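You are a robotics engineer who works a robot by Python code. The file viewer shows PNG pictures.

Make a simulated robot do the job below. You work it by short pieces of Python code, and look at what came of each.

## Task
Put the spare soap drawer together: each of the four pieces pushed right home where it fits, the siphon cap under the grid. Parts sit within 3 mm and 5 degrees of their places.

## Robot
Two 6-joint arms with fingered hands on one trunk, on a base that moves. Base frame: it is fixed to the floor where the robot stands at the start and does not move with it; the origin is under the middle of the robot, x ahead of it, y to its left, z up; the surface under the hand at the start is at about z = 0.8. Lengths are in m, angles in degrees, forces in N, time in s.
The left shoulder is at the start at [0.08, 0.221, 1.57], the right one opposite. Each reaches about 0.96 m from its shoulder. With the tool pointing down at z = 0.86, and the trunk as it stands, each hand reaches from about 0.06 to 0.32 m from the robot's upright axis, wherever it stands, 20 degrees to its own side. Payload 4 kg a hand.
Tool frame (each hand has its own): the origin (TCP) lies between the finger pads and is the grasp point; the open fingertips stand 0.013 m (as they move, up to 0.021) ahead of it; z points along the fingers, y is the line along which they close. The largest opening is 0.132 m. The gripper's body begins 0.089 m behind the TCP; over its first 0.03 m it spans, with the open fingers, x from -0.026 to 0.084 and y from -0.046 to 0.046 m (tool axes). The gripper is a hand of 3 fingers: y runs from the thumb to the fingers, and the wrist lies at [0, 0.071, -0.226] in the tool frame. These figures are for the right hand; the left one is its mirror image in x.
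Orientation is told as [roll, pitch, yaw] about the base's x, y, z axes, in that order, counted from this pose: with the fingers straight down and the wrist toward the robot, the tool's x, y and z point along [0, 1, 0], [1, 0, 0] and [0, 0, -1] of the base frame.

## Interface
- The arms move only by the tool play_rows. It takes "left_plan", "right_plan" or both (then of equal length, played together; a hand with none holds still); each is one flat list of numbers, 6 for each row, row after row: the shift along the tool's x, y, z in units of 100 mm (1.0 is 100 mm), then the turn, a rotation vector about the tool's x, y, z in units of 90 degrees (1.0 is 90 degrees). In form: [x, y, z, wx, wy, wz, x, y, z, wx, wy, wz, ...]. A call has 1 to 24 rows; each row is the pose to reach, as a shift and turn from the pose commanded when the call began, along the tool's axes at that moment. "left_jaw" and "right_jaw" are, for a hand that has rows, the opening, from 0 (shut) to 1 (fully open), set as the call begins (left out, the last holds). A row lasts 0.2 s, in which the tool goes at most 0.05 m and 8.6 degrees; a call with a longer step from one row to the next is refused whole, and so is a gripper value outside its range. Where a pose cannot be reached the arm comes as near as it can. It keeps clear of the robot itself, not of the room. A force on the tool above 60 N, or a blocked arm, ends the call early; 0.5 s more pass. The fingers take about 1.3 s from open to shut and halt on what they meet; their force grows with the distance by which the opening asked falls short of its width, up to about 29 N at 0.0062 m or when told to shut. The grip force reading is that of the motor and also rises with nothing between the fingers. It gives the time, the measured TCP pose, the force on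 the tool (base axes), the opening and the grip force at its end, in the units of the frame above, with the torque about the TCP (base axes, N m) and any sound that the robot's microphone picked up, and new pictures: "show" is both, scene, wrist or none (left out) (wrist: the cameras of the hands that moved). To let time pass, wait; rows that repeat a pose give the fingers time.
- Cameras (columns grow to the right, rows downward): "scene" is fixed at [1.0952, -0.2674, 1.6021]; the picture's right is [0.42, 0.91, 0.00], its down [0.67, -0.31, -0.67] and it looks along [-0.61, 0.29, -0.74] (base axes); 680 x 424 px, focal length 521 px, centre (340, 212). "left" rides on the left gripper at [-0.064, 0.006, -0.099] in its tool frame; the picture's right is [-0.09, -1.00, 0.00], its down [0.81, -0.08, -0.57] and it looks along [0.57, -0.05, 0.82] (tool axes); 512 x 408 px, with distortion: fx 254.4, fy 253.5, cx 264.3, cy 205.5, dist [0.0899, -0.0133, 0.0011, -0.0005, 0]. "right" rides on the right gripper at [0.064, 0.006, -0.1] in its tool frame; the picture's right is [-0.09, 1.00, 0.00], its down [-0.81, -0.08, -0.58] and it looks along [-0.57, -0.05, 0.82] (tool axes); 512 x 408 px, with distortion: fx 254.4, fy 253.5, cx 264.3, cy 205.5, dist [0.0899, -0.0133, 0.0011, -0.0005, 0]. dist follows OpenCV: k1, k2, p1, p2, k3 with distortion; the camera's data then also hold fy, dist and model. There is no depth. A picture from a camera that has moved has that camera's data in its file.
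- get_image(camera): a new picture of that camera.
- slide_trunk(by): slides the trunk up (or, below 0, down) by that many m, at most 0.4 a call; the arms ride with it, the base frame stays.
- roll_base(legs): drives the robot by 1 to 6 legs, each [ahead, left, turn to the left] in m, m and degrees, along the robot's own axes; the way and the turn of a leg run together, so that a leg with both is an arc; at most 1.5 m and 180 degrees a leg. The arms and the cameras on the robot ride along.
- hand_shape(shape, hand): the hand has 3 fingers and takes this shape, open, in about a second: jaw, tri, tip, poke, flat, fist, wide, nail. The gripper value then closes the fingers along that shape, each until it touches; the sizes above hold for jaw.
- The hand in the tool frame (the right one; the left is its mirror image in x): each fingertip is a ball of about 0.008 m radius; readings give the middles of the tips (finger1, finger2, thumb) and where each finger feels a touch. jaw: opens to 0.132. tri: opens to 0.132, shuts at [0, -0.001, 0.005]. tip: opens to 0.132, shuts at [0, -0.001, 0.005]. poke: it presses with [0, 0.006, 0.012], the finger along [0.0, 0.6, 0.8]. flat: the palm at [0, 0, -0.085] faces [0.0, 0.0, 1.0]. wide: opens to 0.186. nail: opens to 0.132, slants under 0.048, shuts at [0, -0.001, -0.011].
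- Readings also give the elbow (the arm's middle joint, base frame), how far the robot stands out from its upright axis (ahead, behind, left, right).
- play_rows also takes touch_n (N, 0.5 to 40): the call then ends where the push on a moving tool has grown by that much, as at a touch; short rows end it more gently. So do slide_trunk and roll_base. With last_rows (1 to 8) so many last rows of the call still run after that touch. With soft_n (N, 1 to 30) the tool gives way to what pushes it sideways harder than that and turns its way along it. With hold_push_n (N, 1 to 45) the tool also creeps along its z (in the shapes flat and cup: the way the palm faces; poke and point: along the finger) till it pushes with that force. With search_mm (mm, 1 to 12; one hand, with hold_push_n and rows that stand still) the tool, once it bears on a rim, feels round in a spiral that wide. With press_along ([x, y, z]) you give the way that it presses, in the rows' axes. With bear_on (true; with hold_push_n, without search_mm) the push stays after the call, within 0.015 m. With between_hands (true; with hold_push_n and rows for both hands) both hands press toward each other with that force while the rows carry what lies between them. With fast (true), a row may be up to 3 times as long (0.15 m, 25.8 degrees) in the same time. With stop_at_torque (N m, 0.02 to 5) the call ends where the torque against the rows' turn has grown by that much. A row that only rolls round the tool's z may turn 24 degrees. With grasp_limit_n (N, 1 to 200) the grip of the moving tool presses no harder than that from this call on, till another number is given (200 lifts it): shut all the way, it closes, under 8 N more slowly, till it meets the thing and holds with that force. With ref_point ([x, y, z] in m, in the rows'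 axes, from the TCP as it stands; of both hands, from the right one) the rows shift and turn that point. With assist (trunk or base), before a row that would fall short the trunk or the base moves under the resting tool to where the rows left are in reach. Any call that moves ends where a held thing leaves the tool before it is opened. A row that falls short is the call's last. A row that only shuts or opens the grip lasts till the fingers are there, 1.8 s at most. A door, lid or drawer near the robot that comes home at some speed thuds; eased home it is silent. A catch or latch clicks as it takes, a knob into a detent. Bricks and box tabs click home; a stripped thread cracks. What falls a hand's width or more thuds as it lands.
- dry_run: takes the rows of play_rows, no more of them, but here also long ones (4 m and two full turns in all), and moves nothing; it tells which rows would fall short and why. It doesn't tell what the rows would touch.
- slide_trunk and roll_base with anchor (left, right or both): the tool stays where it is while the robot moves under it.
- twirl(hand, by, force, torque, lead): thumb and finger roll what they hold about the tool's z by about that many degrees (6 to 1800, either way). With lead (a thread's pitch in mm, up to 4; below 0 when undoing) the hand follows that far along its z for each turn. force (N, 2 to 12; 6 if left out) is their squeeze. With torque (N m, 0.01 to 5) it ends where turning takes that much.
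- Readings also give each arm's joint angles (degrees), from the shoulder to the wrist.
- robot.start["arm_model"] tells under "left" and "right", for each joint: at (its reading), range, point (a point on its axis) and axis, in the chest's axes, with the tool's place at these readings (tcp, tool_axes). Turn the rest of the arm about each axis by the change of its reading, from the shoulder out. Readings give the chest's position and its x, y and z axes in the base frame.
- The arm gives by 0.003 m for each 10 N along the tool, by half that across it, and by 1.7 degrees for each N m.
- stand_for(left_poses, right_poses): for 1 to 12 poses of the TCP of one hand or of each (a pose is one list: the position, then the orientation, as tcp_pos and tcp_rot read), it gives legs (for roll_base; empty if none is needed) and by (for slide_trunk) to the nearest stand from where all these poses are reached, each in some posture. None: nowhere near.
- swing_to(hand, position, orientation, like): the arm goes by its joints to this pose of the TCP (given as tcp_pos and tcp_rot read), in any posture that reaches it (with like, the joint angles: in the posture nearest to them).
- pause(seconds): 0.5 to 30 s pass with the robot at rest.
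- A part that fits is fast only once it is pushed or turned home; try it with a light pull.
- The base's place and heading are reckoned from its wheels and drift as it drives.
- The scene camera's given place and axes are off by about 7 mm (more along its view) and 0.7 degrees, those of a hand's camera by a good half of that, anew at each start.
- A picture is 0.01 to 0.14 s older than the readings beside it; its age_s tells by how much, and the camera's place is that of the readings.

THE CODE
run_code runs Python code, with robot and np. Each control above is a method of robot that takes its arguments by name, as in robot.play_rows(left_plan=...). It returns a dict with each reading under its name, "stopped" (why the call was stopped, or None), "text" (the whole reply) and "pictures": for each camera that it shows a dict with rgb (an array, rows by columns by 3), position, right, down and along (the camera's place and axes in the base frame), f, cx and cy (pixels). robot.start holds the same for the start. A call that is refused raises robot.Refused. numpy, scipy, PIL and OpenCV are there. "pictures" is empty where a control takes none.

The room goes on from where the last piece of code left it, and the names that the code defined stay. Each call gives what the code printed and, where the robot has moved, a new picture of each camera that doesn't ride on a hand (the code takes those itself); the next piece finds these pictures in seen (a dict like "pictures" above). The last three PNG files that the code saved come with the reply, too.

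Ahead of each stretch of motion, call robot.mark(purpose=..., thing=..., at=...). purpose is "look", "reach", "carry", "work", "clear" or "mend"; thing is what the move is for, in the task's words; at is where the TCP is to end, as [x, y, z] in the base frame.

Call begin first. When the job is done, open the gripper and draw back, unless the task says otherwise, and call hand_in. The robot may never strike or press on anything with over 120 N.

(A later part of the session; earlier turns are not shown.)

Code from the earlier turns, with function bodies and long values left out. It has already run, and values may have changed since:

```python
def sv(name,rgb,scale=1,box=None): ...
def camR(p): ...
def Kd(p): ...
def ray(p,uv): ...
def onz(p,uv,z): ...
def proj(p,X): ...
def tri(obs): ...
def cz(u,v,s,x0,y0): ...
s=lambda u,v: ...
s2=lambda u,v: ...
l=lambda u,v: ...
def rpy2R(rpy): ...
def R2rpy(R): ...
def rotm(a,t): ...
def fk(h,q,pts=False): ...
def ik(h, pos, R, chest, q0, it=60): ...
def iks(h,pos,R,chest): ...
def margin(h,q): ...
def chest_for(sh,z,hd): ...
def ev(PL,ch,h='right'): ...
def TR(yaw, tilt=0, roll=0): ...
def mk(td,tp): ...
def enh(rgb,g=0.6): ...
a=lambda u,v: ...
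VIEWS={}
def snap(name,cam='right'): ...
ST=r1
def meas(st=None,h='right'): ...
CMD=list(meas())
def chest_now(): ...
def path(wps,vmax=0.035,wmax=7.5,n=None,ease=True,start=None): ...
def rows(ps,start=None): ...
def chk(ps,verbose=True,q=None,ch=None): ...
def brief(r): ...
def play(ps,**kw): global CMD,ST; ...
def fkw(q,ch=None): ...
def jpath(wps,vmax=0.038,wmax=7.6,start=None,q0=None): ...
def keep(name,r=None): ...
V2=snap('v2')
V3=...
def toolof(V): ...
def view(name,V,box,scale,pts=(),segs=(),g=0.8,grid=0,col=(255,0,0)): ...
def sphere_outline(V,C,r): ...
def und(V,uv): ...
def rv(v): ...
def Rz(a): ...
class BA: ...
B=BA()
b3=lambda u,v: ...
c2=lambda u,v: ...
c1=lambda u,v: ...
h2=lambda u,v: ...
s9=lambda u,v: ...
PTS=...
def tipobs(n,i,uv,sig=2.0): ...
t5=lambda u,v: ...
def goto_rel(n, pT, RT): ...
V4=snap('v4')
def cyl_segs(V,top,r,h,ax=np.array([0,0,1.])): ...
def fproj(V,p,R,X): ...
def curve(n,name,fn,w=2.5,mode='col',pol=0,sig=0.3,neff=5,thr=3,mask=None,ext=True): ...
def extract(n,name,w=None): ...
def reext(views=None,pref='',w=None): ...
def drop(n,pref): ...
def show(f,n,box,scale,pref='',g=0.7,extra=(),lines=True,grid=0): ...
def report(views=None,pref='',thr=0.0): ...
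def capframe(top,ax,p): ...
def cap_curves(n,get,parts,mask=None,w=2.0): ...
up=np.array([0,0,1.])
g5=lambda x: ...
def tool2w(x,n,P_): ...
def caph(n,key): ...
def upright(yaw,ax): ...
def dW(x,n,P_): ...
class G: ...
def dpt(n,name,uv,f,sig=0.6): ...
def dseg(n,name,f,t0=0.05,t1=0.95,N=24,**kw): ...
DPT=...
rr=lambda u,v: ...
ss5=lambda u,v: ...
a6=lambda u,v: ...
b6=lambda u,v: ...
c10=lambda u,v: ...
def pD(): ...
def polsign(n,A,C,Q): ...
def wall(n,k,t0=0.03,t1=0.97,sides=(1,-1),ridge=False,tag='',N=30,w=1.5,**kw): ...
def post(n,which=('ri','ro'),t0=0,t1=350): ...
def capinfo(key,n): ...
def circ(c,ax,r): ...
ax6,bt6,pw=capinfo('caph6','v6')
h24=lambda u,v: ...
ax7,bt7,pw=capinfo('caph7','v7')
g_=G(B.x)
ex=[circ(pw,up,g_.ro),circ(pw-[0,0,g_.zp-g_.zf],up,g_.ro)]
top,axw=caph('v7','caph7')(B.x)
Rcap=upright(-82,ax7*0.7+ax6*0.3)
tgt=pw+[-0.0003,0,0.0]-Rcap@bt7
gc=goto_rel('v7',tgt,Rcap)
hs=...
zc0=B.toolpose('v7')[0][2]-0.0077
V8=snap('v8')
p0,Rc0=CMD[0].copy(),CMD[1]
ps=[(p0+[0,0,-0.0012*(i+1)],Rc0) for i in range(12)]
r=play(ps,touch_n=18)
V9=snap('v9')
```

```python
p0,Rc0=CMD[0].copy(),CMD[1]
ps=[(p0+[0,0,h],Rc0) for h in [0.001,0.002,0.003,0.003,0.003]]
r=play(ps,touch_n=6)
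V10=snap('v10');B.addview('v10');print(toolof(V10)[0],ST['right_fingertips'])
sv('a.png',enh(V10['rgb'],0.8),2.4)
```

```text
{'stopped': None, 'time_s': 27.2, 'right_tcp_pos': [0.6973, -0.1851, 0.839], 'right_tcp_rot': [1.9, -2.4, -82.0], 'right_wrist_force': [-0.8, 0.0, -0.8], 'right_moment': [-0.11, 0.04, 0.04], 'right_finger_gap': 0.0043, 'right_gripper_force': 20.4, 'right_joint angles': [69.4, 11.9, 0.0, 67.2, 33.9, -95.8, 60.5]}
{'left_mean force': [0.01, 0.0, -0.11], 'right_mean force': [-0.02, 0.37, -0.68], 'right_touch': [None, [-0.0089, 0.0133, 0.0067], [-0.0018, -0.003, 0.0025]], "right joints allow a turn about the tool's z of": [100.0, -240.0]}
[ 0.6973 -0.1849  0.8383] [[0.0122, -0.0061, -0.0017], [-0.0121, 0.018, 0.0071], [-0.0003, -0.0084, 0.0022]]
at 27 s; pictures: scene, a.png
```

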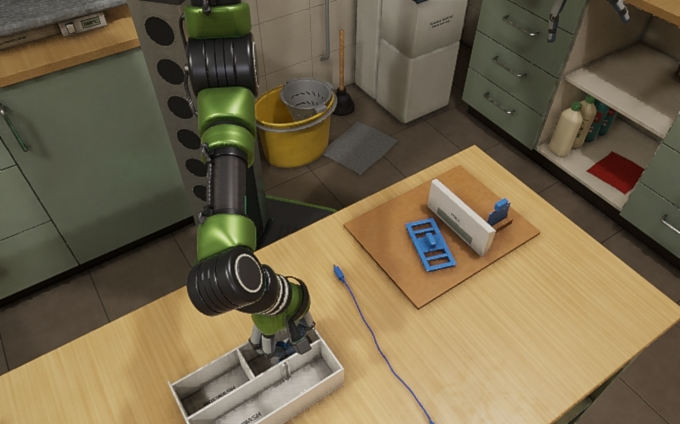

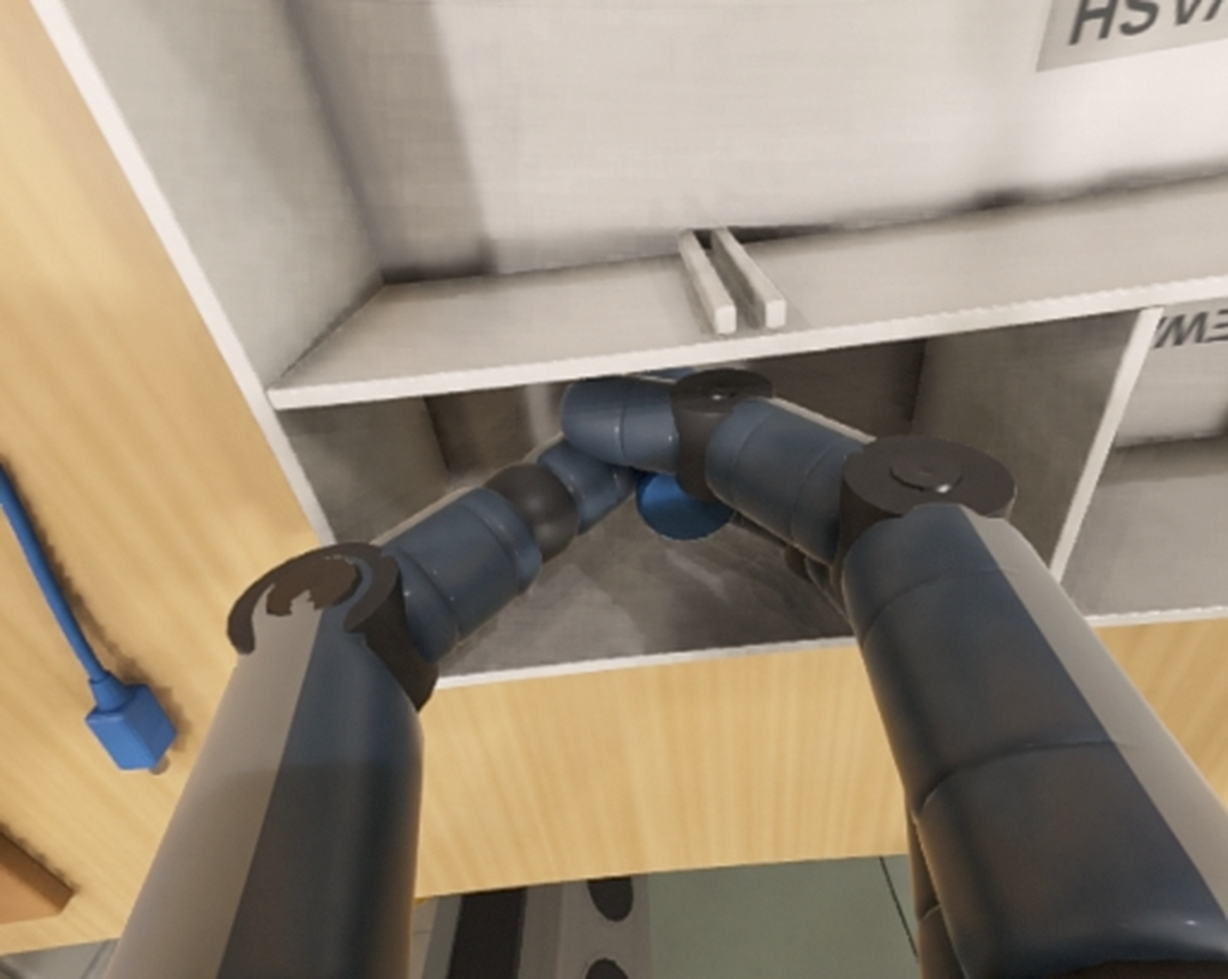

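```python
print({k:B.x[k] for k in ['pbo','pbi','pti','pto','ptt','m2']})
PP_=dict(Lo=0.077,Lg=0.0703,Li=0.0638,Bo=0.007,Gb=0.004,Zb=0.056,Zt=0.060,Lp=0.08,Tp=0.012,H=0.075,R=0.003)
for k,v in PP_.items(): B.add('P'+k,v,0.005 if v>0.01 else 0.002)
ya=np.radians(8.7);o=B.x['pbo']-Rz(ya)@[0.077,0.007,0]
B.add('pan0',[o[0],o[1],ya])
PKEY={}
def pW(x,n,P_):
    k=PKEY.get(n)
    if k is None:
        d=x['pan0'];return np.asarray(P_,float)@Rz(d[2]).T+[d[0],d[1],x['m2'][2]]
    return k(x,np.asarray(P_,float))
def ppt(n,name,uv,f,sig=0.6): B.point(n,'pp_'+name,uv,sig,fn=lambda x:pW(x,n,f(G(x,'P'))))
PPT={'pbo':lambda g:(g.Lo,g.Bo,0),'pbi':lambda g:(g.Li,g.Bo,0),'pti':lambda g:(g.Li,g.Bo,g.Zb),'pto':lambda g:(g.Lo,g.Bo,g.Zb),'ptt':lambda g:(g.Lo,g.Bo,g.Zt),
 'lbo':lambda g:(-g.Lo,g.Bo,0),'lbi':lambda g:(-g.Li,g.Bo,0),'lti':lambda g:(-g.Li,g.Bo,g.Zb),'lto':lambda g:(-g.Lo,g.Bo,g.Zb),'ltt':lambda g:(-g.Lo,g.Bo,g.Zt),
 'rj':lambda g:(g.Lo,0,g.Zt),'lj':lambda g:(-g.Lo,0,g.Zt),'rsb':lambda g:(g.Lg,g.Bo,0),'rst':lambda g:(g.Lg,g.Bo,g.Zb)}
for k in ['pbo','pbi','pti','pto','ptt']:
    for n,uv in PTS[k].items(): B.obs.pop((n,k));ppt(n,k,uv,PPT[k])
    B.x.pop(k)
for k,uv in dict(lto=(105,825),ltt=(103,845),lti=(208,797),rj=(1022,690),lj=(130,885)).items(): ppt('v2',k,c2(*uv),PPT[k],0.8)
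for k,uv in dict(lbi=(297,345),lbo=(235,305)).items(): ppt('v1',k,c1(*uv),PPT[k],0.8)
for k,uv in dict(rsb=(735,383),rst=(1015,480)).items(): ppt('v3',k,b3(*uv),PPT[k])
for k,uv in dict(lbo=(619,548),lbi=(645,531),lto=(643,706),ltt=(645,719)).items(): ppt('v4',k,h2(*uv),PPT[k],1.0)
B.solve()
def pP(): print({k:round(float(B.x['P'+k][0])*1000,1) for k in PP_},B.x['pan0'],np.degrees(B.x['pan0'][2]))
pP()
def box(a0,a1,b0,b1,z0,z1):
    c=lambda i,j,k:((a0,a1)[i],(b0,b1)[j],(z0,z1)[k]);E=[]
    for i in(0,1):
        for j in(0,1): E+=[(c(i,j,0),c(i,j,1)),(c(i,0,j),c(i,1,j)),(c(0,i,j),c(1,i,j))]
    return [np.array(A)+np.linspace(0,1,12)[:,None]*(np.array(C)-np.array(A)) for A,C in E]
def panel_wire(n):
    g=G(B.x,'P');E=box(-g.Lp,g.Lp,-g.Tp,0,0,g.H)+box(-g.Lo,g.Lo,0,g.Bo,g.Zb,g.Zt)+box(g.Li,g.Lg,g.Gb,g.Bo,0,g.Zb)+box(-g.Li,-g.Lg,g.Gb,g.Bo,0,g.Zb)+box(g.Lg,g.Lo,0,g.Bo,0,g.Zb)+box(-g.Lg,-g.Lo,0,g.Bo,0,g.Zb)
    return [pW(B.x,n,e) for e in E]
show('a.png','v2',(135,215,325,335),6.5,pref='zz',extra=panel_wire('v2'))
show('b.png','v3',(405,55,512,190),9,pref='zz',extra=panel_wire('v3'))
show('c.png','v4',(290,245,410,408),7,pref='zz',extra=panel_wire('v4'))
```

```text
{'pbo': array([0.6556, 0.2535, 0.8137]), 'pbi': array([0.6427, 0.2505, 0.8138]), 'pti': array([0.6417, 0.2512, 0.869 ]), 'pto': array([0.6561, 0.2533, 0.868 ]), 'ptt': array([0.6569, 0.2521, 0.8714]), 'm2': array([0.6593, 0.3764, 0.8101])}
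rms 0.5176754927582213 it 7
{'Lo': 77.4, 'Lg': 70.4, 'Li': 63.0, 'Bo': 9.8, 'Gb': 4.0, 'Zb': 55.6, 'Zt': 60.1, 'Lp': 80.0, 'Tp': 12.0, 'H': 75.0, 'R': 3.0} [0.582  0.2297 0.1564] 8.962976884523293
at 27 s; pictures: a.png, b.png, c.png
```

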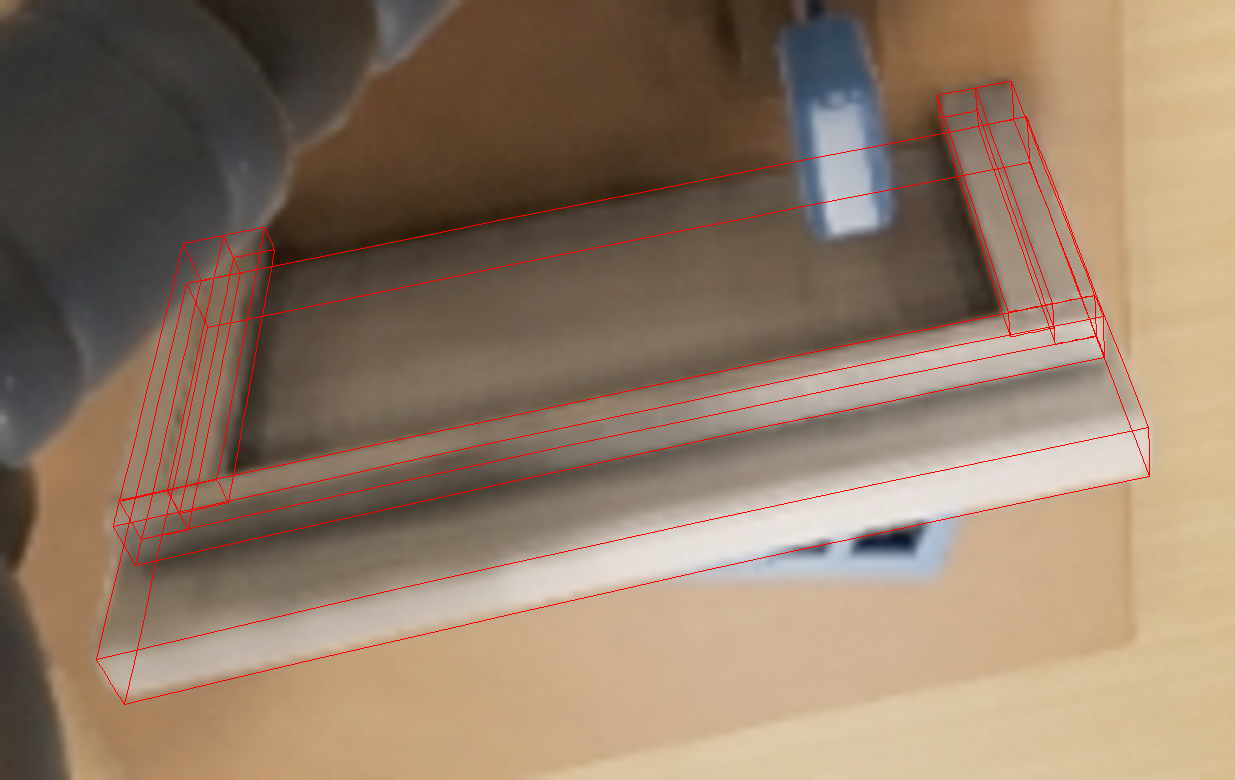

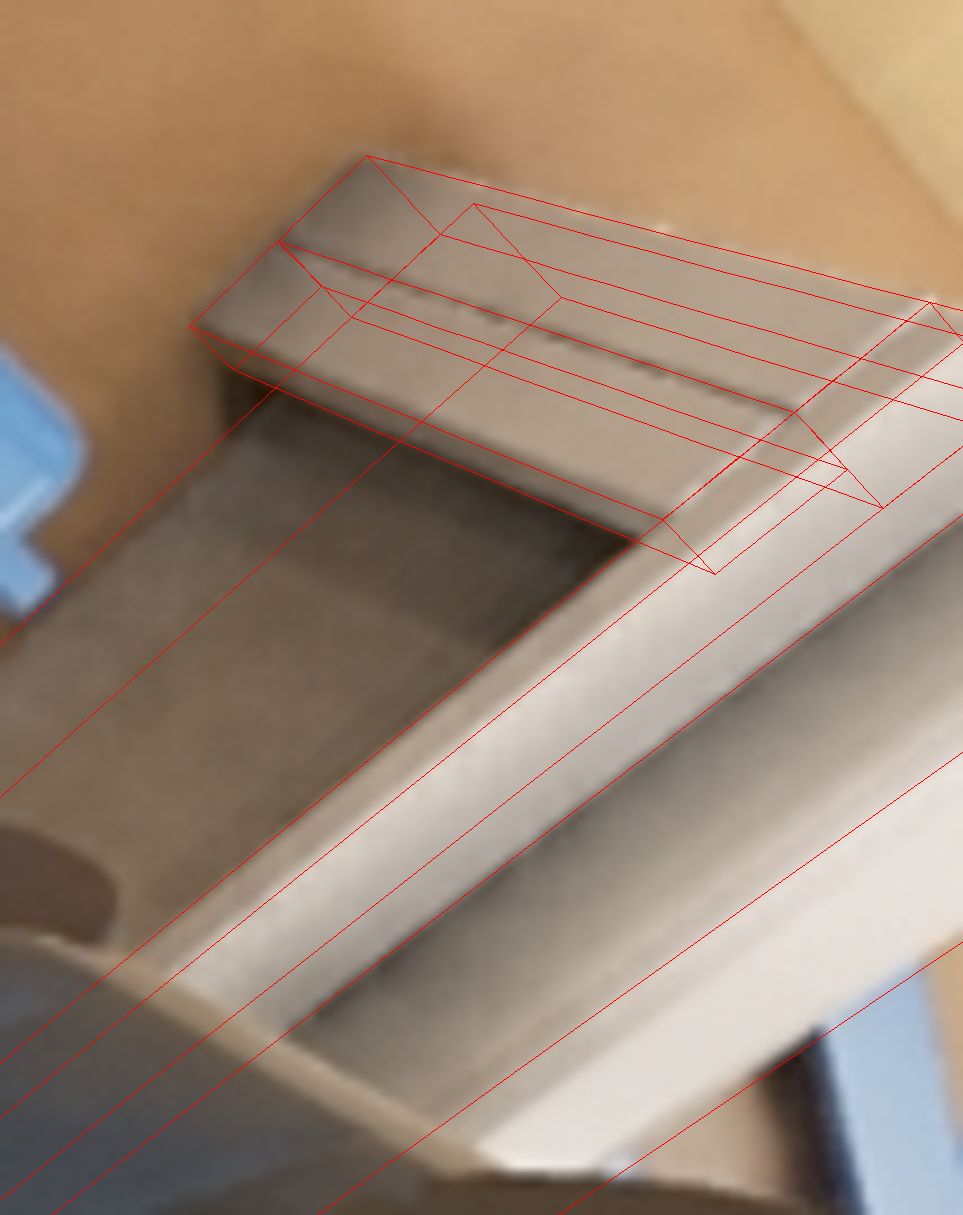

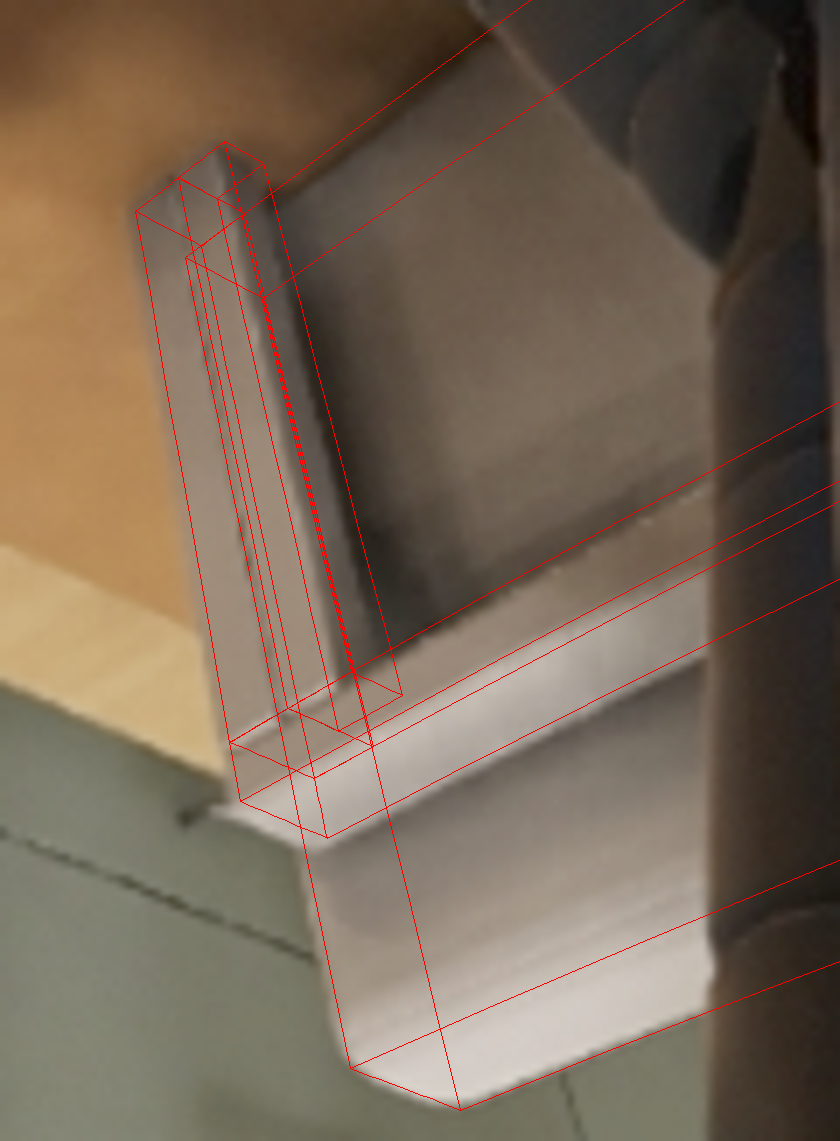

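```python
g_=G(B.x);gp=G(B.x,'P')
fl=dW(B.x,'v7',(0,g_.bF-0.002-0.006-0.003,0));pc=pW(B.x,'v2',(0,-0.006,0));print(fl,pc)
q_now=np.array(ST['right_joint angles'])
for dz in [0,-0.015]:
  for t in [0,4,8,12]:
    ch=list(chest_now());ch[2]+=dz;o=[]
    for p in [(fl[0],fl[1],0.872),(fl[0],fl[1],0.94),(fl[0],fl[1],0.955),(pc[0],pc[1],0.883)]:
        q,e=ik('right',p,TR(-81.7,t),ch,q_now);o.append((q[[0,3,5]].round(0).tolist(),round(e*1000)))
    print(dz,t,o)
```

```text
[ 0.7524 -0.3637  0.    ] [0.5829 0.2238 0.8108]
0 0 [([85.0, 17.0, -91.0], 9), ([85.0, 46.0, -109.0], 0), ([85.0, 50.0, -112.0], 0), ([11.0, 84.0, -69.0], 0)]
0 4 [([86.0, 20.0, -91.0], 0), ([86.0, 51.0, -109.0], 0), ([86.0, 54.0, -112.0], 0), ([10.0, 86.0, -66.0], 0)]
0 8 [([87.0, 31.0, -94.0], 0), ([87.0, 55.0, -109.0], 0), ([87.0, 58.0, -111.0], 0), ([9.0, 88.0, -62.0], 0)]
0 12 [([88.0, 37.0, -95.0], 0), ([88.0, 58.0, -108.0], 0), ([88.0, 61.0, -110.0], 0), ([7.0, 90.0, -58.0], 0)]
-0.015 0 [([85.0, 20.0, -94.0], 0), ([85.0, 50.0, -112.0], 0), ([85.0, 54.0, -114.0], 0), ([11.0, 86.0, -71.0], 0)]
-0.015 4 [([86.0, 32.0, -97.0], 0), ([86.0, 54.0, -112.0], 0), ([86.0, 58.0, -114.0], 0), ([10.0, 89.0, -68.0], 0)]
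-0.015 8 [([87.0, 38.0, -98.0], 0), ([87.0, 58.0, -111.0], 0), ([87.0, 61.0, -113.0], 0), ([9.0, 91.0, -64.0], 0)]
-0.015 12 [([88.0, 43.0, -98.0], 0), ([88.0, 61.0, -110.0], 0), ([88.0, 64.0, -112.0], 0), ([7.0, 92.0, -61.0], 0)]
at 27 s; pictures: none, as the robot has not moved
```

```python
robot.mark(purpose='clear',thing='siphon cap',at=[0.697,-0.185,0.90])
p0,Rc0=CMD[0].copy(),CMD[1]
r=play([(p0,Rc0)],right_jaw=0.25)
print(ST['right_fingertips'])
Rp=TR(np.degrees(B.x['pan0'][2])-90,6)
hov=np.array([pc[0],pc[1],0.925])-Rp[:,2]*0
ps=path([(p0+[0,0,0.03],Rc0),(p0+[0,0.004,0.06],Rc0),((0.68,-0.10,0.93),TR(-82,3)),((0.60,0.15,0.935),Rp),(hov,Rp)],vmax=0.04)
o=chk(ps,False);print(max(e for q,e in o),min(q[5] for q,e in o),len(ps))
print(robot.dry_run(right_plan=rows(ps))['text'])
```

```text
{'stopped': None, 'time_s': 28.9, 'right_tcp_pos': [0.6963, -0.1849, 0.84], 'right_tcp_rot': [1.9, -2.2, -82.0], 'right_wrist_force': [-0.1, -0.9, 0.5], 'right_moment': [0.08, -0.01, 0.01], 'right_finger_gap': 0.0322, 'right_gripper_force': 0.1, 'right_joint angles': [69.5, 11.9, 0.0, 67.2, 34.1, -95.9, 60.4]}
{'left_mean force': [-0.07, 0.01, -0.15], 'right_mean force': [0.11, -0.05, 0.18], 'right_touch': [None, None, [0.0007, -0.05, -0.0194]], "right joints allow a turn about the tool's z of": [100.0, -240.0]}
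[[0.0121, 0.0248, 0.0051], [-0.0121, 0.0252, 0.006], [-0.0001, -0.026, 0.0041]]
1.3302153672794488e-05 -105.4966793069026 15
every row is in reach
right fingertips at the last pose, as now bent (base frame): [[0.598, 0.2, 0.921], [0.575, 0.196, 0.918], [0.578, 0.249, 0.921]]
at 29 s; pictures: scene
```

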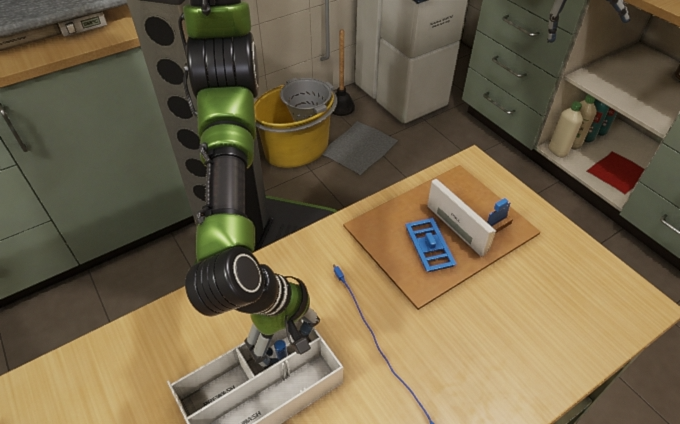

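```python
r=play(ps[:3]) if False else None
robot.mark(purpose='reach',thing='front panel',at=[float(pc[0]),float(pc[1]),0.884])
r=play(ps)
V11=snap('v11');B.addview('v11');VIEWS['s11']=robot.get_image(camera='scene')['pictures']['scene']
print(toolof(V11)[0],CMD[0],ST['right_fingertips'])
show('a.png','v11',(0,0,512,408),2.4,pref='zz',extra=panel_wire('v11'))
sv('b.png',enh(V11['rgb'],0.8),2.4)
view('c.png',VIEWS['s11'],(160,300,360,424),6)
```

```text
{'stopped': None, 'time_s': 33.3, 'right_tcp_pos': [0.5808, 0.2232, 0.9252], 'right_tcp_rot': [6.4, -0.2, -81.0], 'right_wrist_force': [0.0, -0.6, -0.8], 'right_moment': [-0.01, -0.01, -0.01], 'right_finger_gap': 0.032, 'right_gripper_force': 0.0, 'right_joint angles': [9.0, -0.2, 0.0, 95.8, 31.7, -70.2, 115.9]}
{"right joints allow a turn about the tool's z of": [40.0, -70.0]}
[0.5816 0.2234 0.924 ] [0.5829 0.2238 0.925 ] [[0.0123, 0.0238, 0.0043], [-0.0121, 0.0252, 0.006], [-0.0001, -0.0253, 0.0043]]
at 33 s; pictures: scene, a.png, b.png, c.png
```

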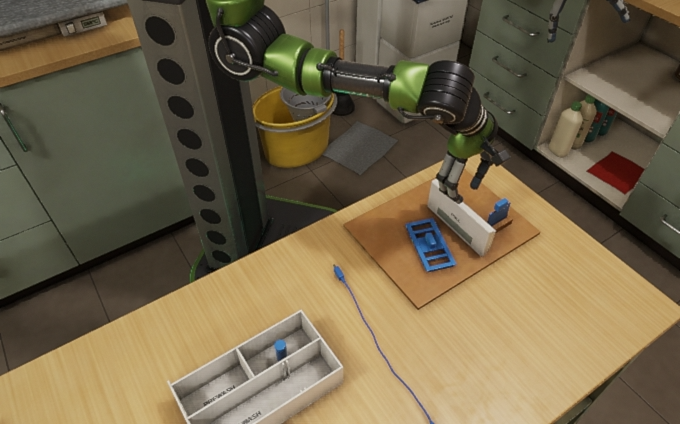

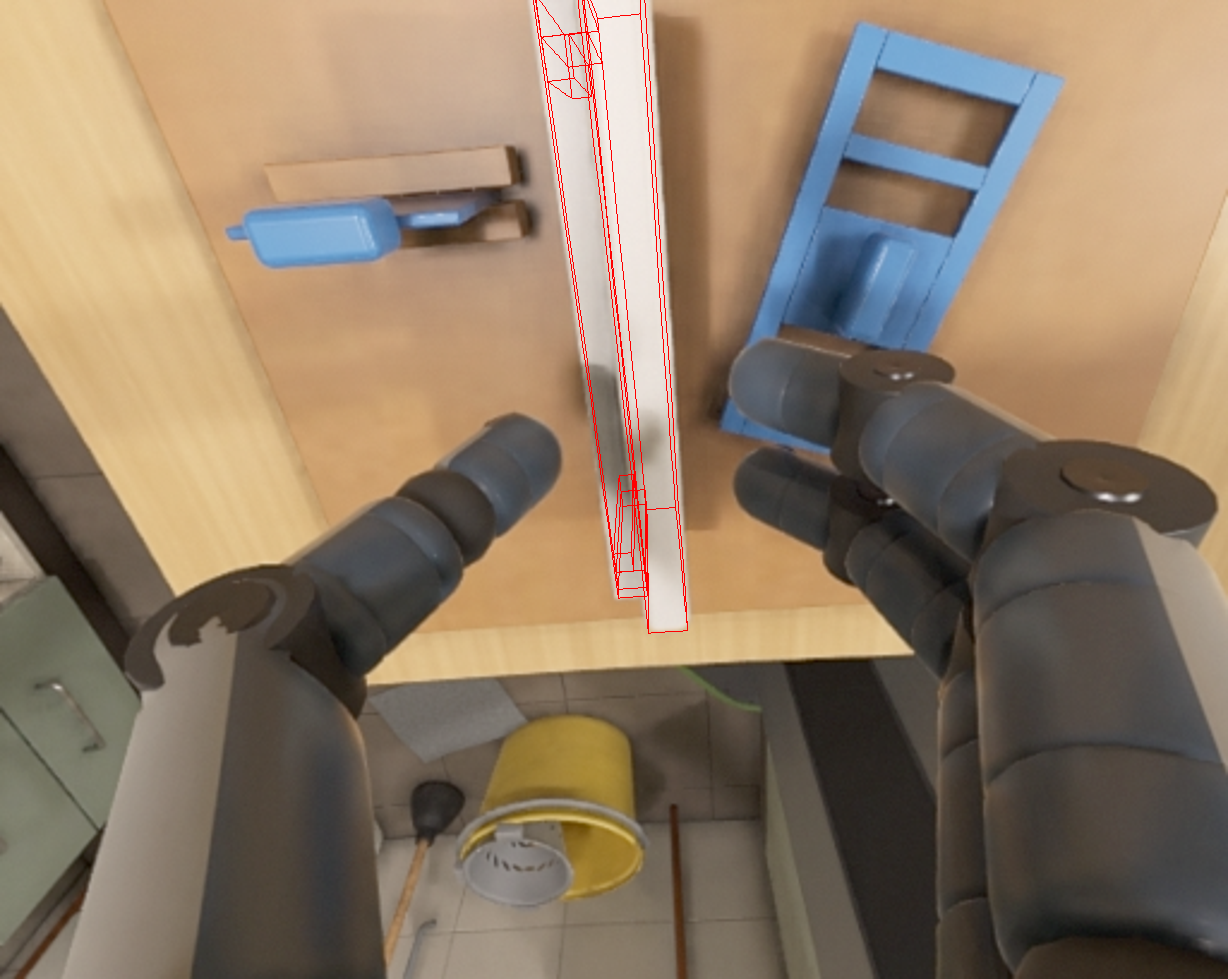

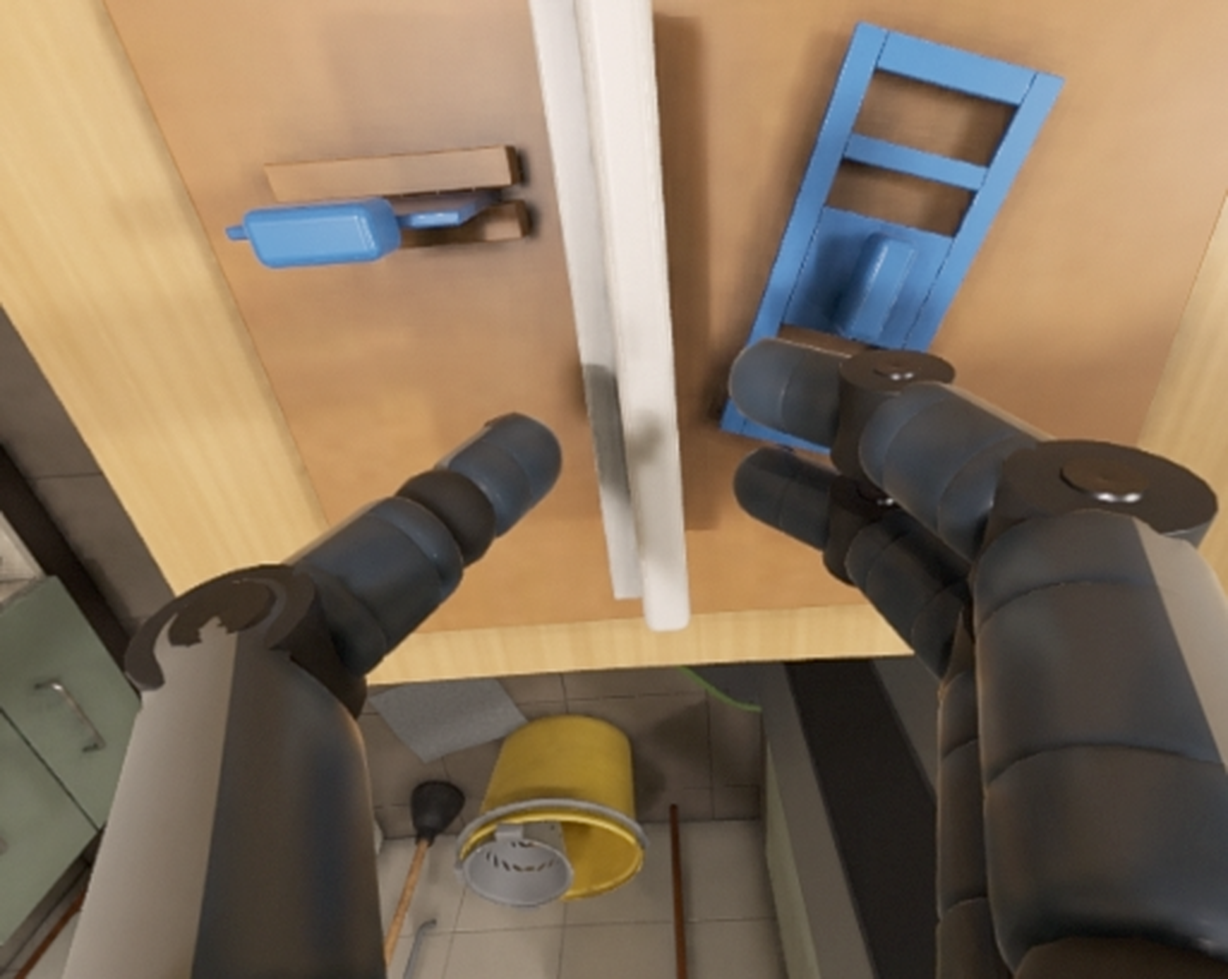

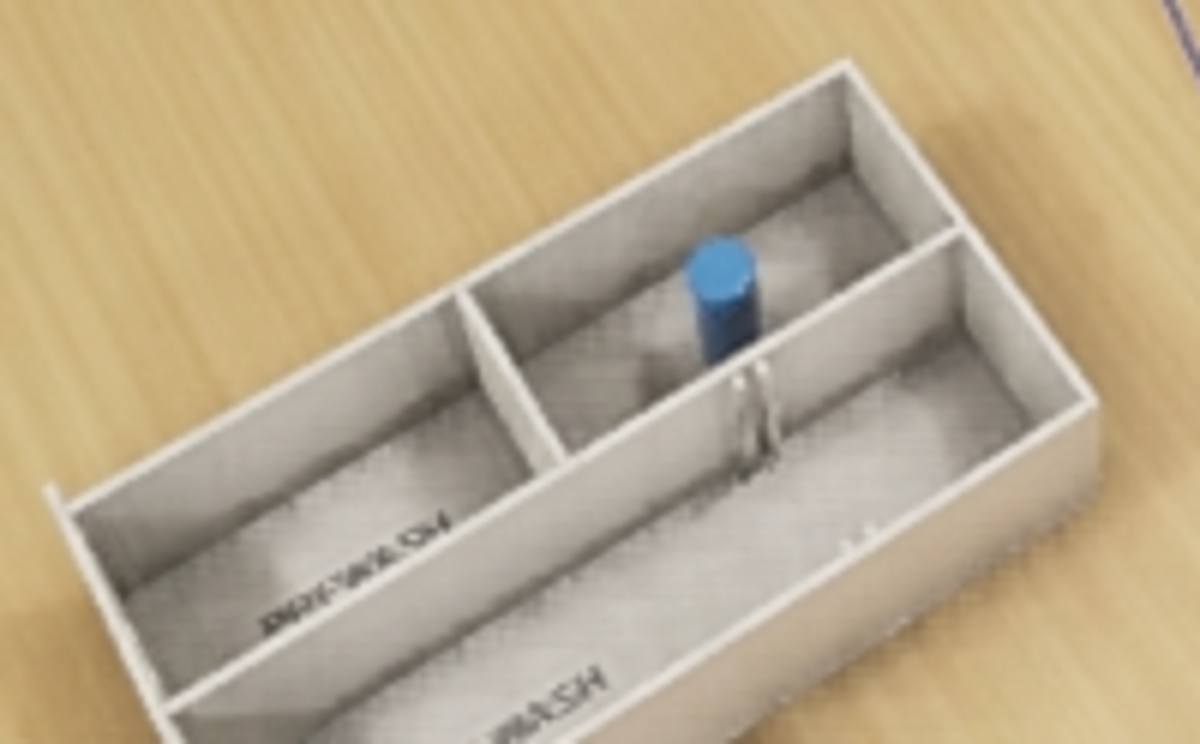

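```python
view('a.png',V3,(415,62,500,130),13,g=0.45,grid=10)
view('b.png',V4,(300,255,360,375),9,g=0.45,grid=10)
view('c.png',V2,(270,220,315,285),16,g=0.5,grid=10)
```

```text
at 33 s; pictures: a.png, b.png, c.png
```

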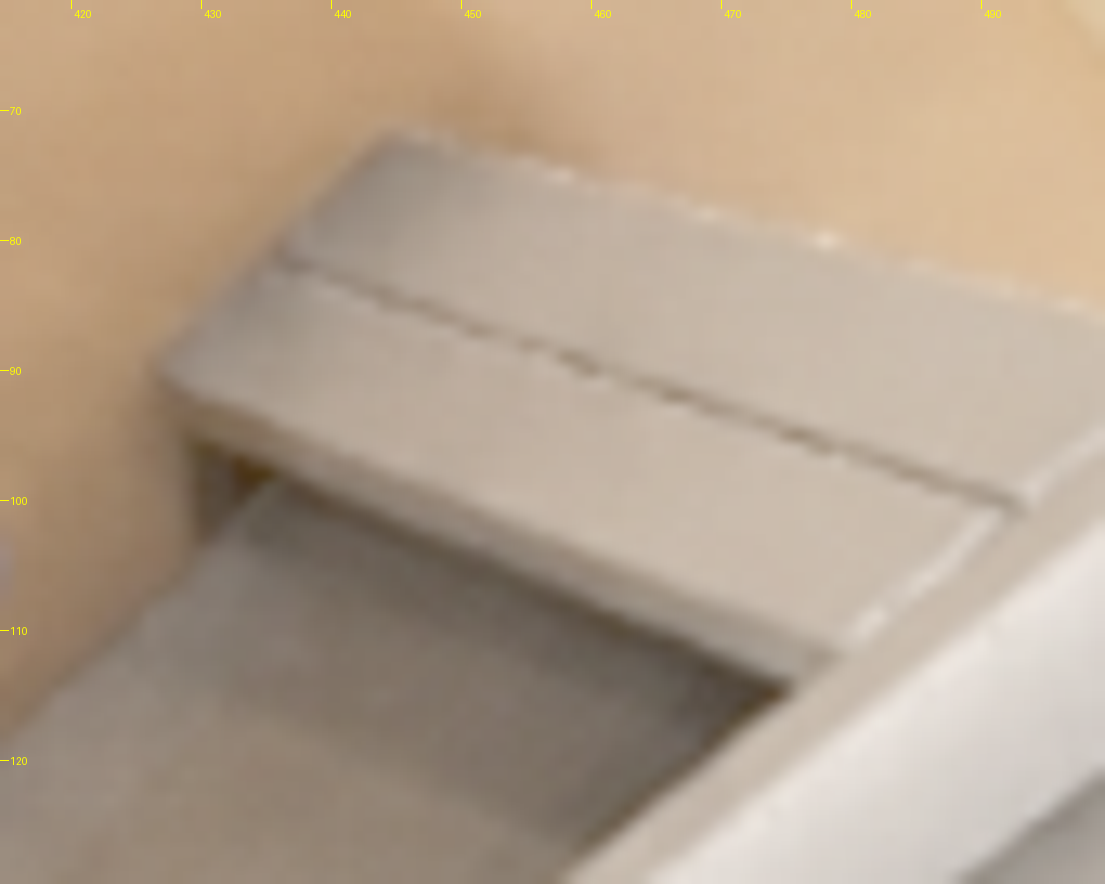

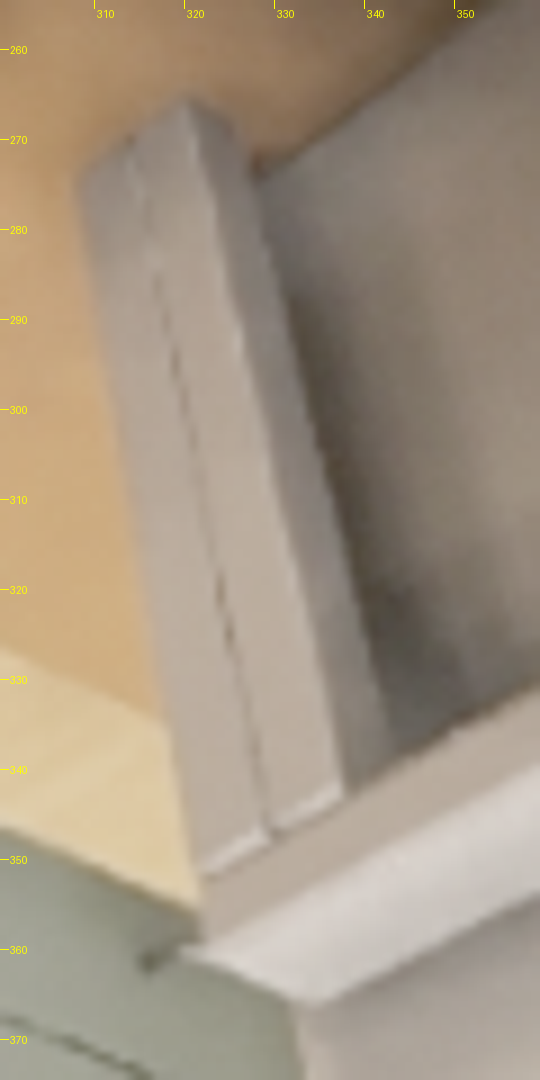

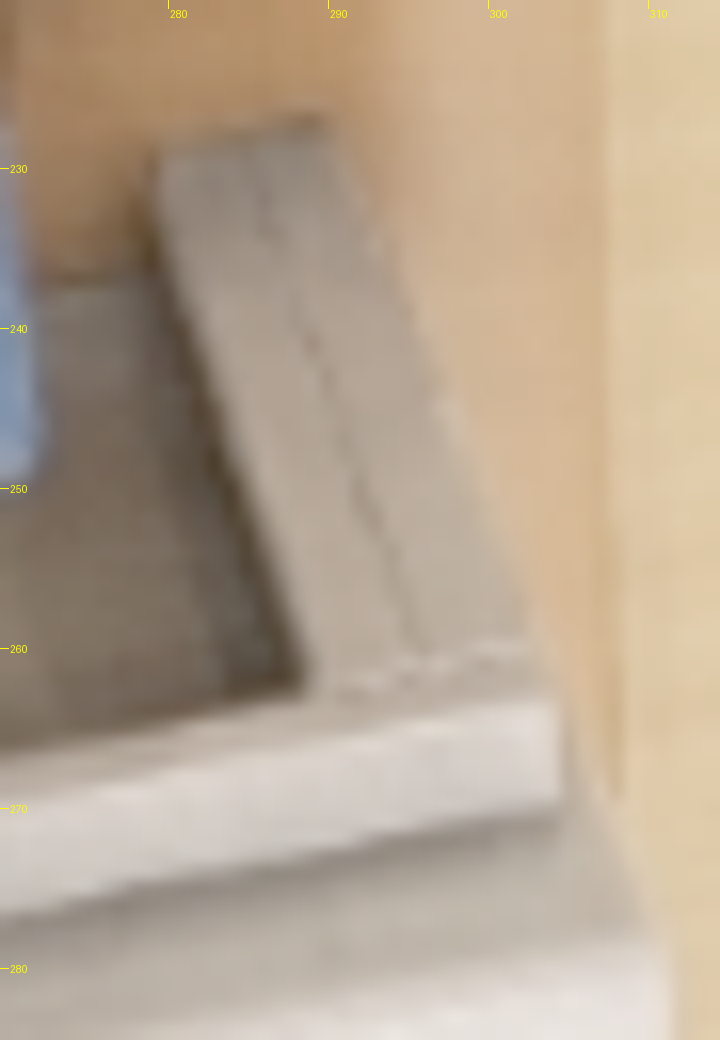

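```python
B.add('PLb',0.079,0.003);PP_['Lb']=0.079
def gseg(n,name,W,pre,f,t0=0.05,t1=0.95,N=20,rad=None,hint=None,bright=None,**kw):
    tt=np.linspace(t0,t1,N)[:,None]
    def fn(x,p):
        g=G(x,pre);A,C=f(g);A=np.array(A,float);C=np.array(C,float)
        if rad is None: return W(x,n,A+(C-A)*tt)
        Q=W(x,n,np.array([A,C,A+np.array(hint,float)]));d=Q[1]-Q[0];v=Q[0]-p;nn=np.cross(d,v);nn/=np.linalg.norm(nn)
        if nn@(Q[2]-Q[0])<0: nn=-nn
        return Q[0]+d*tt+nn*rad(g)
    if bright is not None:
        X=fn(B.x,B.cam(n)[0]);Q=W(B.x,n,np.array([[0,0,0],bright],float));m=len(X)//2
        kw['pol']=polsign(n,X[m-1],X[m+1],X[m]+(Q[1]-Q[0])*0.002)
    curve(n,name,fn,**kw)
def pseg(n,name,f,t0=0.05,t1=0.95,**kw): gseg(n,'p_'+name,pW,'P',f,t0,t1,**kw)
PE={'barbb':lambda g:((-g.Lb,g.Bo,g.Zb),(g.Lb,g.Bo,g.Zb)),'barbt':lambda g:((-g.Lb,g.Bo,g.Zt),(g.Lb,g.Bo,g.Zt)),'barj':lambda g:((-g.Lb,0,g.Zt),(g.Lb,0,g.Zt)),
 'barL':lambda g:((-g.Lb,0,g.Zt),(-g.Lb,g.Bo,g.Zt)),'barR':lambda g:((g.Lb,0,g.Zt),(g.Lb,g.Bo,g.Zt)),
 'bot':lambda g:((-g.Li,0,0),(g.Li,0,0)),
 'topF':lambda g:((-g.Lp,-g.Tp+g.R,g.H-g.R),(g.Lp,-g.Tp+g.R,g.H-g.R)),'topB':lambda g:((-g.Lp,-g.R,g.H-g.R),(g.Lp,-g.R,g.H-g.R)),
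 'botF':lambda g:((-g.Lp,-g.Tp+g.R,g.R),(g.Lp,-g.Tp+g.R,g.R))}
for sn,c_ in[(1,'R'),(-1,'L')]:
    PE['end'+c_]=lambda g,sn=sn:((sn*(g.Lp-g.R),-g.Tp,g.H-g.R),(sn*(g.Lp-g.R),0,g.H-g.R))
    PE['vF'+c_]=lambda g,sn=sn:((sn*(g.Lp-g.R),-g.Tp+g.R,0),(sn*(g.Lp-g.R),-g.Tp+g.R,g.H))
    PE['out'+c_]=lambda g,sn=sn:((sn*g.Lo,g.Bo,0),(sn*g.Lo,g.Bo,g.Zb))
    PE['seam'+c_]=lambda g,sn=sn:((sn*g.Lg,g.Bo,0),(sn*g.Lg,g.Bo,g.Zb))
    PE['in'+c_]=lambda g,sn=sn:((sn*g.Li,g.Bo,0),(sn*g.Li,g.Bo,g.Zb))
    PE['gap'+c_]=lambda g,sn=sn:((sn*g.Li,g.Gb,0),(sn*g.Li,g.Gb,g.Zb))
    PE['lb'+c_]=lambda g,sn=sn:((sn*g.Li,g.Bo,0),(sn*g.Lo,g.Bo,0))
RR_=lambda g:g.R
# drop the points that took the bar's ends for the blocks' ends
for k in list(B.obs):
    if isinstance(k,tuple) and k[1] in('pp_ptt','pp_ltt','pp_rj','pp_lj','pp_lto'): B.obs.pop(k)
B.x['PGb']=np.array([0.005])
pseg('v2','barbb',PE['barbb'],0.15,0.85,mode='lum',bright=(0,0,1));pseg('v2','barbt',PE['barbt'],0.55,0.97,mode='lum',bright=(0,0,1),w=1.5);pseg('v2','barj',PE['barj'],0.1,0.97,mode='lum',bright=(0,1,0))
pseg('v2','bot',PE['bot'],0.1,0.7,mode='b',bright=(0,0,1),thr=1);pseg('v2','topF',PE['topF'],0.05,0.55,rad=RR_,hint=(0,-1,1),mode='b',bright=(0,1,0))
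pseg('v2','barR',PE['barR'],0.2,0.8,N=5,neff=2,mode='lum',bright=(-1,0,0));pseg('v2','outR',PE['outR'],mode='b',bright=(-1,0,0));pseg('v2','seamR',PE['seamR'],mode='ridge',pol=-1,thr=1,w=1.5);pseg('v2','seamL',PE['seamL'],0.3,0.95,mode='ridge',pol=-1,thr=1,w=1.5)
pseg('v2','endR',PE['endR'],0.3,0.7,N=5,neff=2,rad=RR_,hint=(1,0,1),mode='b',bright=(-1,0,0));pseg('v2','endL',PE['endL'],0.3,0.7,N=5,neff=2,rad=RR_,hint=(-1,0,1),mode='b',bright=(1,0,0))
pseg('v3','barbb',PE['barbb'],0.68,0.87,mode='lum',bright=(0,0,1));pseg('v3','barbt',PE['barbt'],0.7,0.97,mode='lum',bright=(0,0,1));pseg('v3','barj',PE['barj'],0.7,0.93,mode='lum',bright=(0,1,0))
pseg('v3','bot',PE['bot'],0.7,0.93,mode='b',bright=(0,0,1),thr=1);pseg('v3','topF',PE['topF'],0.68,0.73,rad=RR_,hint=(0,-1,1),mode='lum',bright=(0,1,0))
pseg('v3','outR',PE['outR'],mode='b',bright=(-1,0,0));pseg('v3','seamR',PE['seamR'],mode='ridge',pol=-1,thr=1,w=1.5);pseg('v3','inR',PE['inR'],0.1,0.9,mode='lum',bright=(1,0,0),w=1.3,thr=1);pseg('v3','gapR',PE['gapR'],0.1,0.8,mode='lum',bright=(0,1,0),w=1.5);pseg('v3','lbR',PE['lbR'],0.15,0.85,N=8,mode='b',bright=(0,0,1),thr=1,neff=2)
pseg('v4','barbb',PE['barbb'],0.12,0.3,mode='lum',bright=(0,0,1),w=3.5);pseg('v4','barbt',PE['barbt'],0.03,0.28,mode='lum',bright=(0,0,1),w=3.5);pseg('v4','barj',PE['barj'],0.03,0.28,mode='lum',bright=(0,1,0),w=3.5)
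pseg('v4','bot',PE['bot'],0.12,0.33,mode='b',bright=(0,0,1),thr=1);pseg('v4','topF',PE['topF'],0.04,0.2,rad=RR_,hint=(0,-1,1),mode='lum',bright=(0,1,0))
pseg('v4','outL',PE['outL'],0.05,0.7,mode='b',bright=(1,0,0));pseg('v4','seamL',PE['seamL'],0.3,0.95,mode='ridge',pol=-1,thr=0.7,w=2);pseg('v4','inL',PE['inL'],0.1,0.9,mode='lum',bright=(-1,0,0),w=2.5);pseg('v4','gapL',PE['gapL'],0.3,0.75,mode='lum',bright=(0,1,0),w=3);pseg('v4','barL',PE['barL'],0.2,0.8,N=6,neff=2,mode='lum',bright=(1,0,0),w=3.5)
def panel_top(n,tag='',rb=(0.02,0.97),rf=(0.04,0.97),w=3):
    pseg(n,'barbt'+tag,PE['barbt'],*rb,N=40,mode='b',bright=(0,-1,0),w=w,neff=8);pseg(n,'topF'+tag,PE['topF'],*rf,N=40,rad=RR_,hint=(0,-1,0),mode='b',bright=(0,1,0),w=w,neff=8)
    pseg(n,'barL',PE['barL'],0.25,0.8,N=6,neff=2,mode='b',bright=(1,0,0),w=w);pseg(n,'endL',PE['endL'],0.3,0.7,N=6,neff=2,rad=RR_,hint=(-1,0,1),mode='b',bright=(1,0,0),w=w)
panel_top('v11');pseg('v11','topB',PE['topB'],0.02,0.075,N=6,neff=2,rad=RR_,hint=(0,1,0),mode='b',bright=(0,-1,0))
pseg('v1','topF',PE['topF'],0.83,0.97,N=8,neff=2,rad=RR_,hint=(0,-1,1),mode='b',bright=(0,1,0),w=2);pseg('v1','barbb',PE['barbb'],0.35,0.85,mode='lum',bright=(0,0,1),w=1.5);pseg('v1','barj',PE['barj'],0.4,0.95,mode='lum',bright=(0,1,0),w=1.5)
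def panel_scene(n):
    pseg(n,'topB',PE['topB'],0.04,0.6,rad=RR_,hint=(0,1,1),mode='b',bright=(0,-1,0),w=1.5);pseg(n,'botF',PE['botF'],0.04,0.96,rad=RR_,hint=(0,-1,-1),mode='b',bright=(0,0,1),w=1.5)
    pseg(n,'vFL',PE['vFL'],0.1,0.9,rad=RR_,hint=(-1,-1,0),mode='b',bright=(1,0,0),w=1.5);pseg(n,'outR',PE['outR'],0.1,0.7,mode='b',bright=(0,-1,0),w=1.5)
panel_scene('s1')
for _ in range(3): B.solve(it=5);reext(pref='p_',w=1.5)
pP();pD();print(B.x['mount'],B.x['m2'],B.x['d_v11']);report(pref='p_',thr=0.2);print({k:B.sd['P'+k] for k in PP_})
show('a.png','v3',(405,55,512,190),9,pref='p_',g=0.5)
show('b.png','v4',(290,245,410,408),7,pref='p_',g=0.5)
show('c.png','v11',(190,0,330,280),4.4,pref='p_')
```

```text
rms 0.792302498753393 it 4
rms 0.5858802741499656 it 4
rms 0.5813140696122214 it 4
{'Lo': 77.4, 'Lg': 70.0, 'Li': 63.1, 'Bo': 10.2, 'Gb': 4.6, 'Zb': 54.4, 'Zt': 58.1, 'Lp': 80.7, 'Tp': 13.7, 'H': 71.4, 'R': 0.0, 'Lb': 77.9} [0.5816 0.2305 0.1562] 8.952003296139573
{'zt': np.float64(858.7), 'zf': np.float64(804.4), 'zp': np.float64(841.2), 'zr': np.float64(855.9), 'aN': np.float64(-60.2), 'aF': np.float64(60.6), 'aP': np.float64(-30.1), 'fN': np.float64(-69.0), 'fF': np.float64(69.4), 'bC': np.float64(-119.7), 'bF': np.float64(-229.5), 'bP': np.float64(-58.3), 'bS': np.float64(-68.4), 't': np.float64(2.7), 'tf': np.float64(2.5), 'rt': np.float64(2.6), 'rg': np.float64(4.1), 'rd': np.float64(4.4), 'ro': np.float64(4.8), 'ri': np.float64(3.4), 'zb': np.float64(801.3)} [ 0.7173 -0.1256  0.1471] 8.427979914049814
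[-0.0023 -0.0025  0.0005  0.0034 -0.0028  0.0001] [0.6575 0.3774 0.8133] [-0.0005  0.0002  0.0001 -0.0001  0.0003 -0.0003]
v2/p_barbb n20 -0.22±0.09 | v2/p_barj n20 0.04±0.51 | v2/p_barR n5 0.34±0.02 | v2/p_outR n11 0.25±0.82 | v3/p_barj n20 0.39±0.06 | v3/p_bot n20 -0.35±0.18 | v3/p_topF n3 -0.30±0.31 | v3/p_gapR n20 -0.20±0.10 | v3/p_lbR n8 0.14±0.64 | v4/p_barbb n20 0.22±0.19 | v4/p_barj n18 -0.25±0.07 | v4/p_bot n11 -0.13±0.47 | v4/p_outL n17 0.62±0.90 | v4/p_barL n6 0.37±0.09 | v1/p_topF n8 0.32±0.07 | v1/p_barbb n19 -0.31±0.07
{'Lo': array([0.0002]), 'Lg': array([0.0002]), 'Li': array([0.0002]), 'Bo': array([0.0001]), 'Gb': array([0.0002]), 'Zb': array([0.0002]), 'Zt': array([0.0002]), 'Lp': array([0.0003]), 'Tp': array([0.0002]), 'H': array([0.0003]), 'R': array([0.0006]), 'Lb': array([0.0002])}
at 33 s; pictures: a.png, b.png, c.png
```

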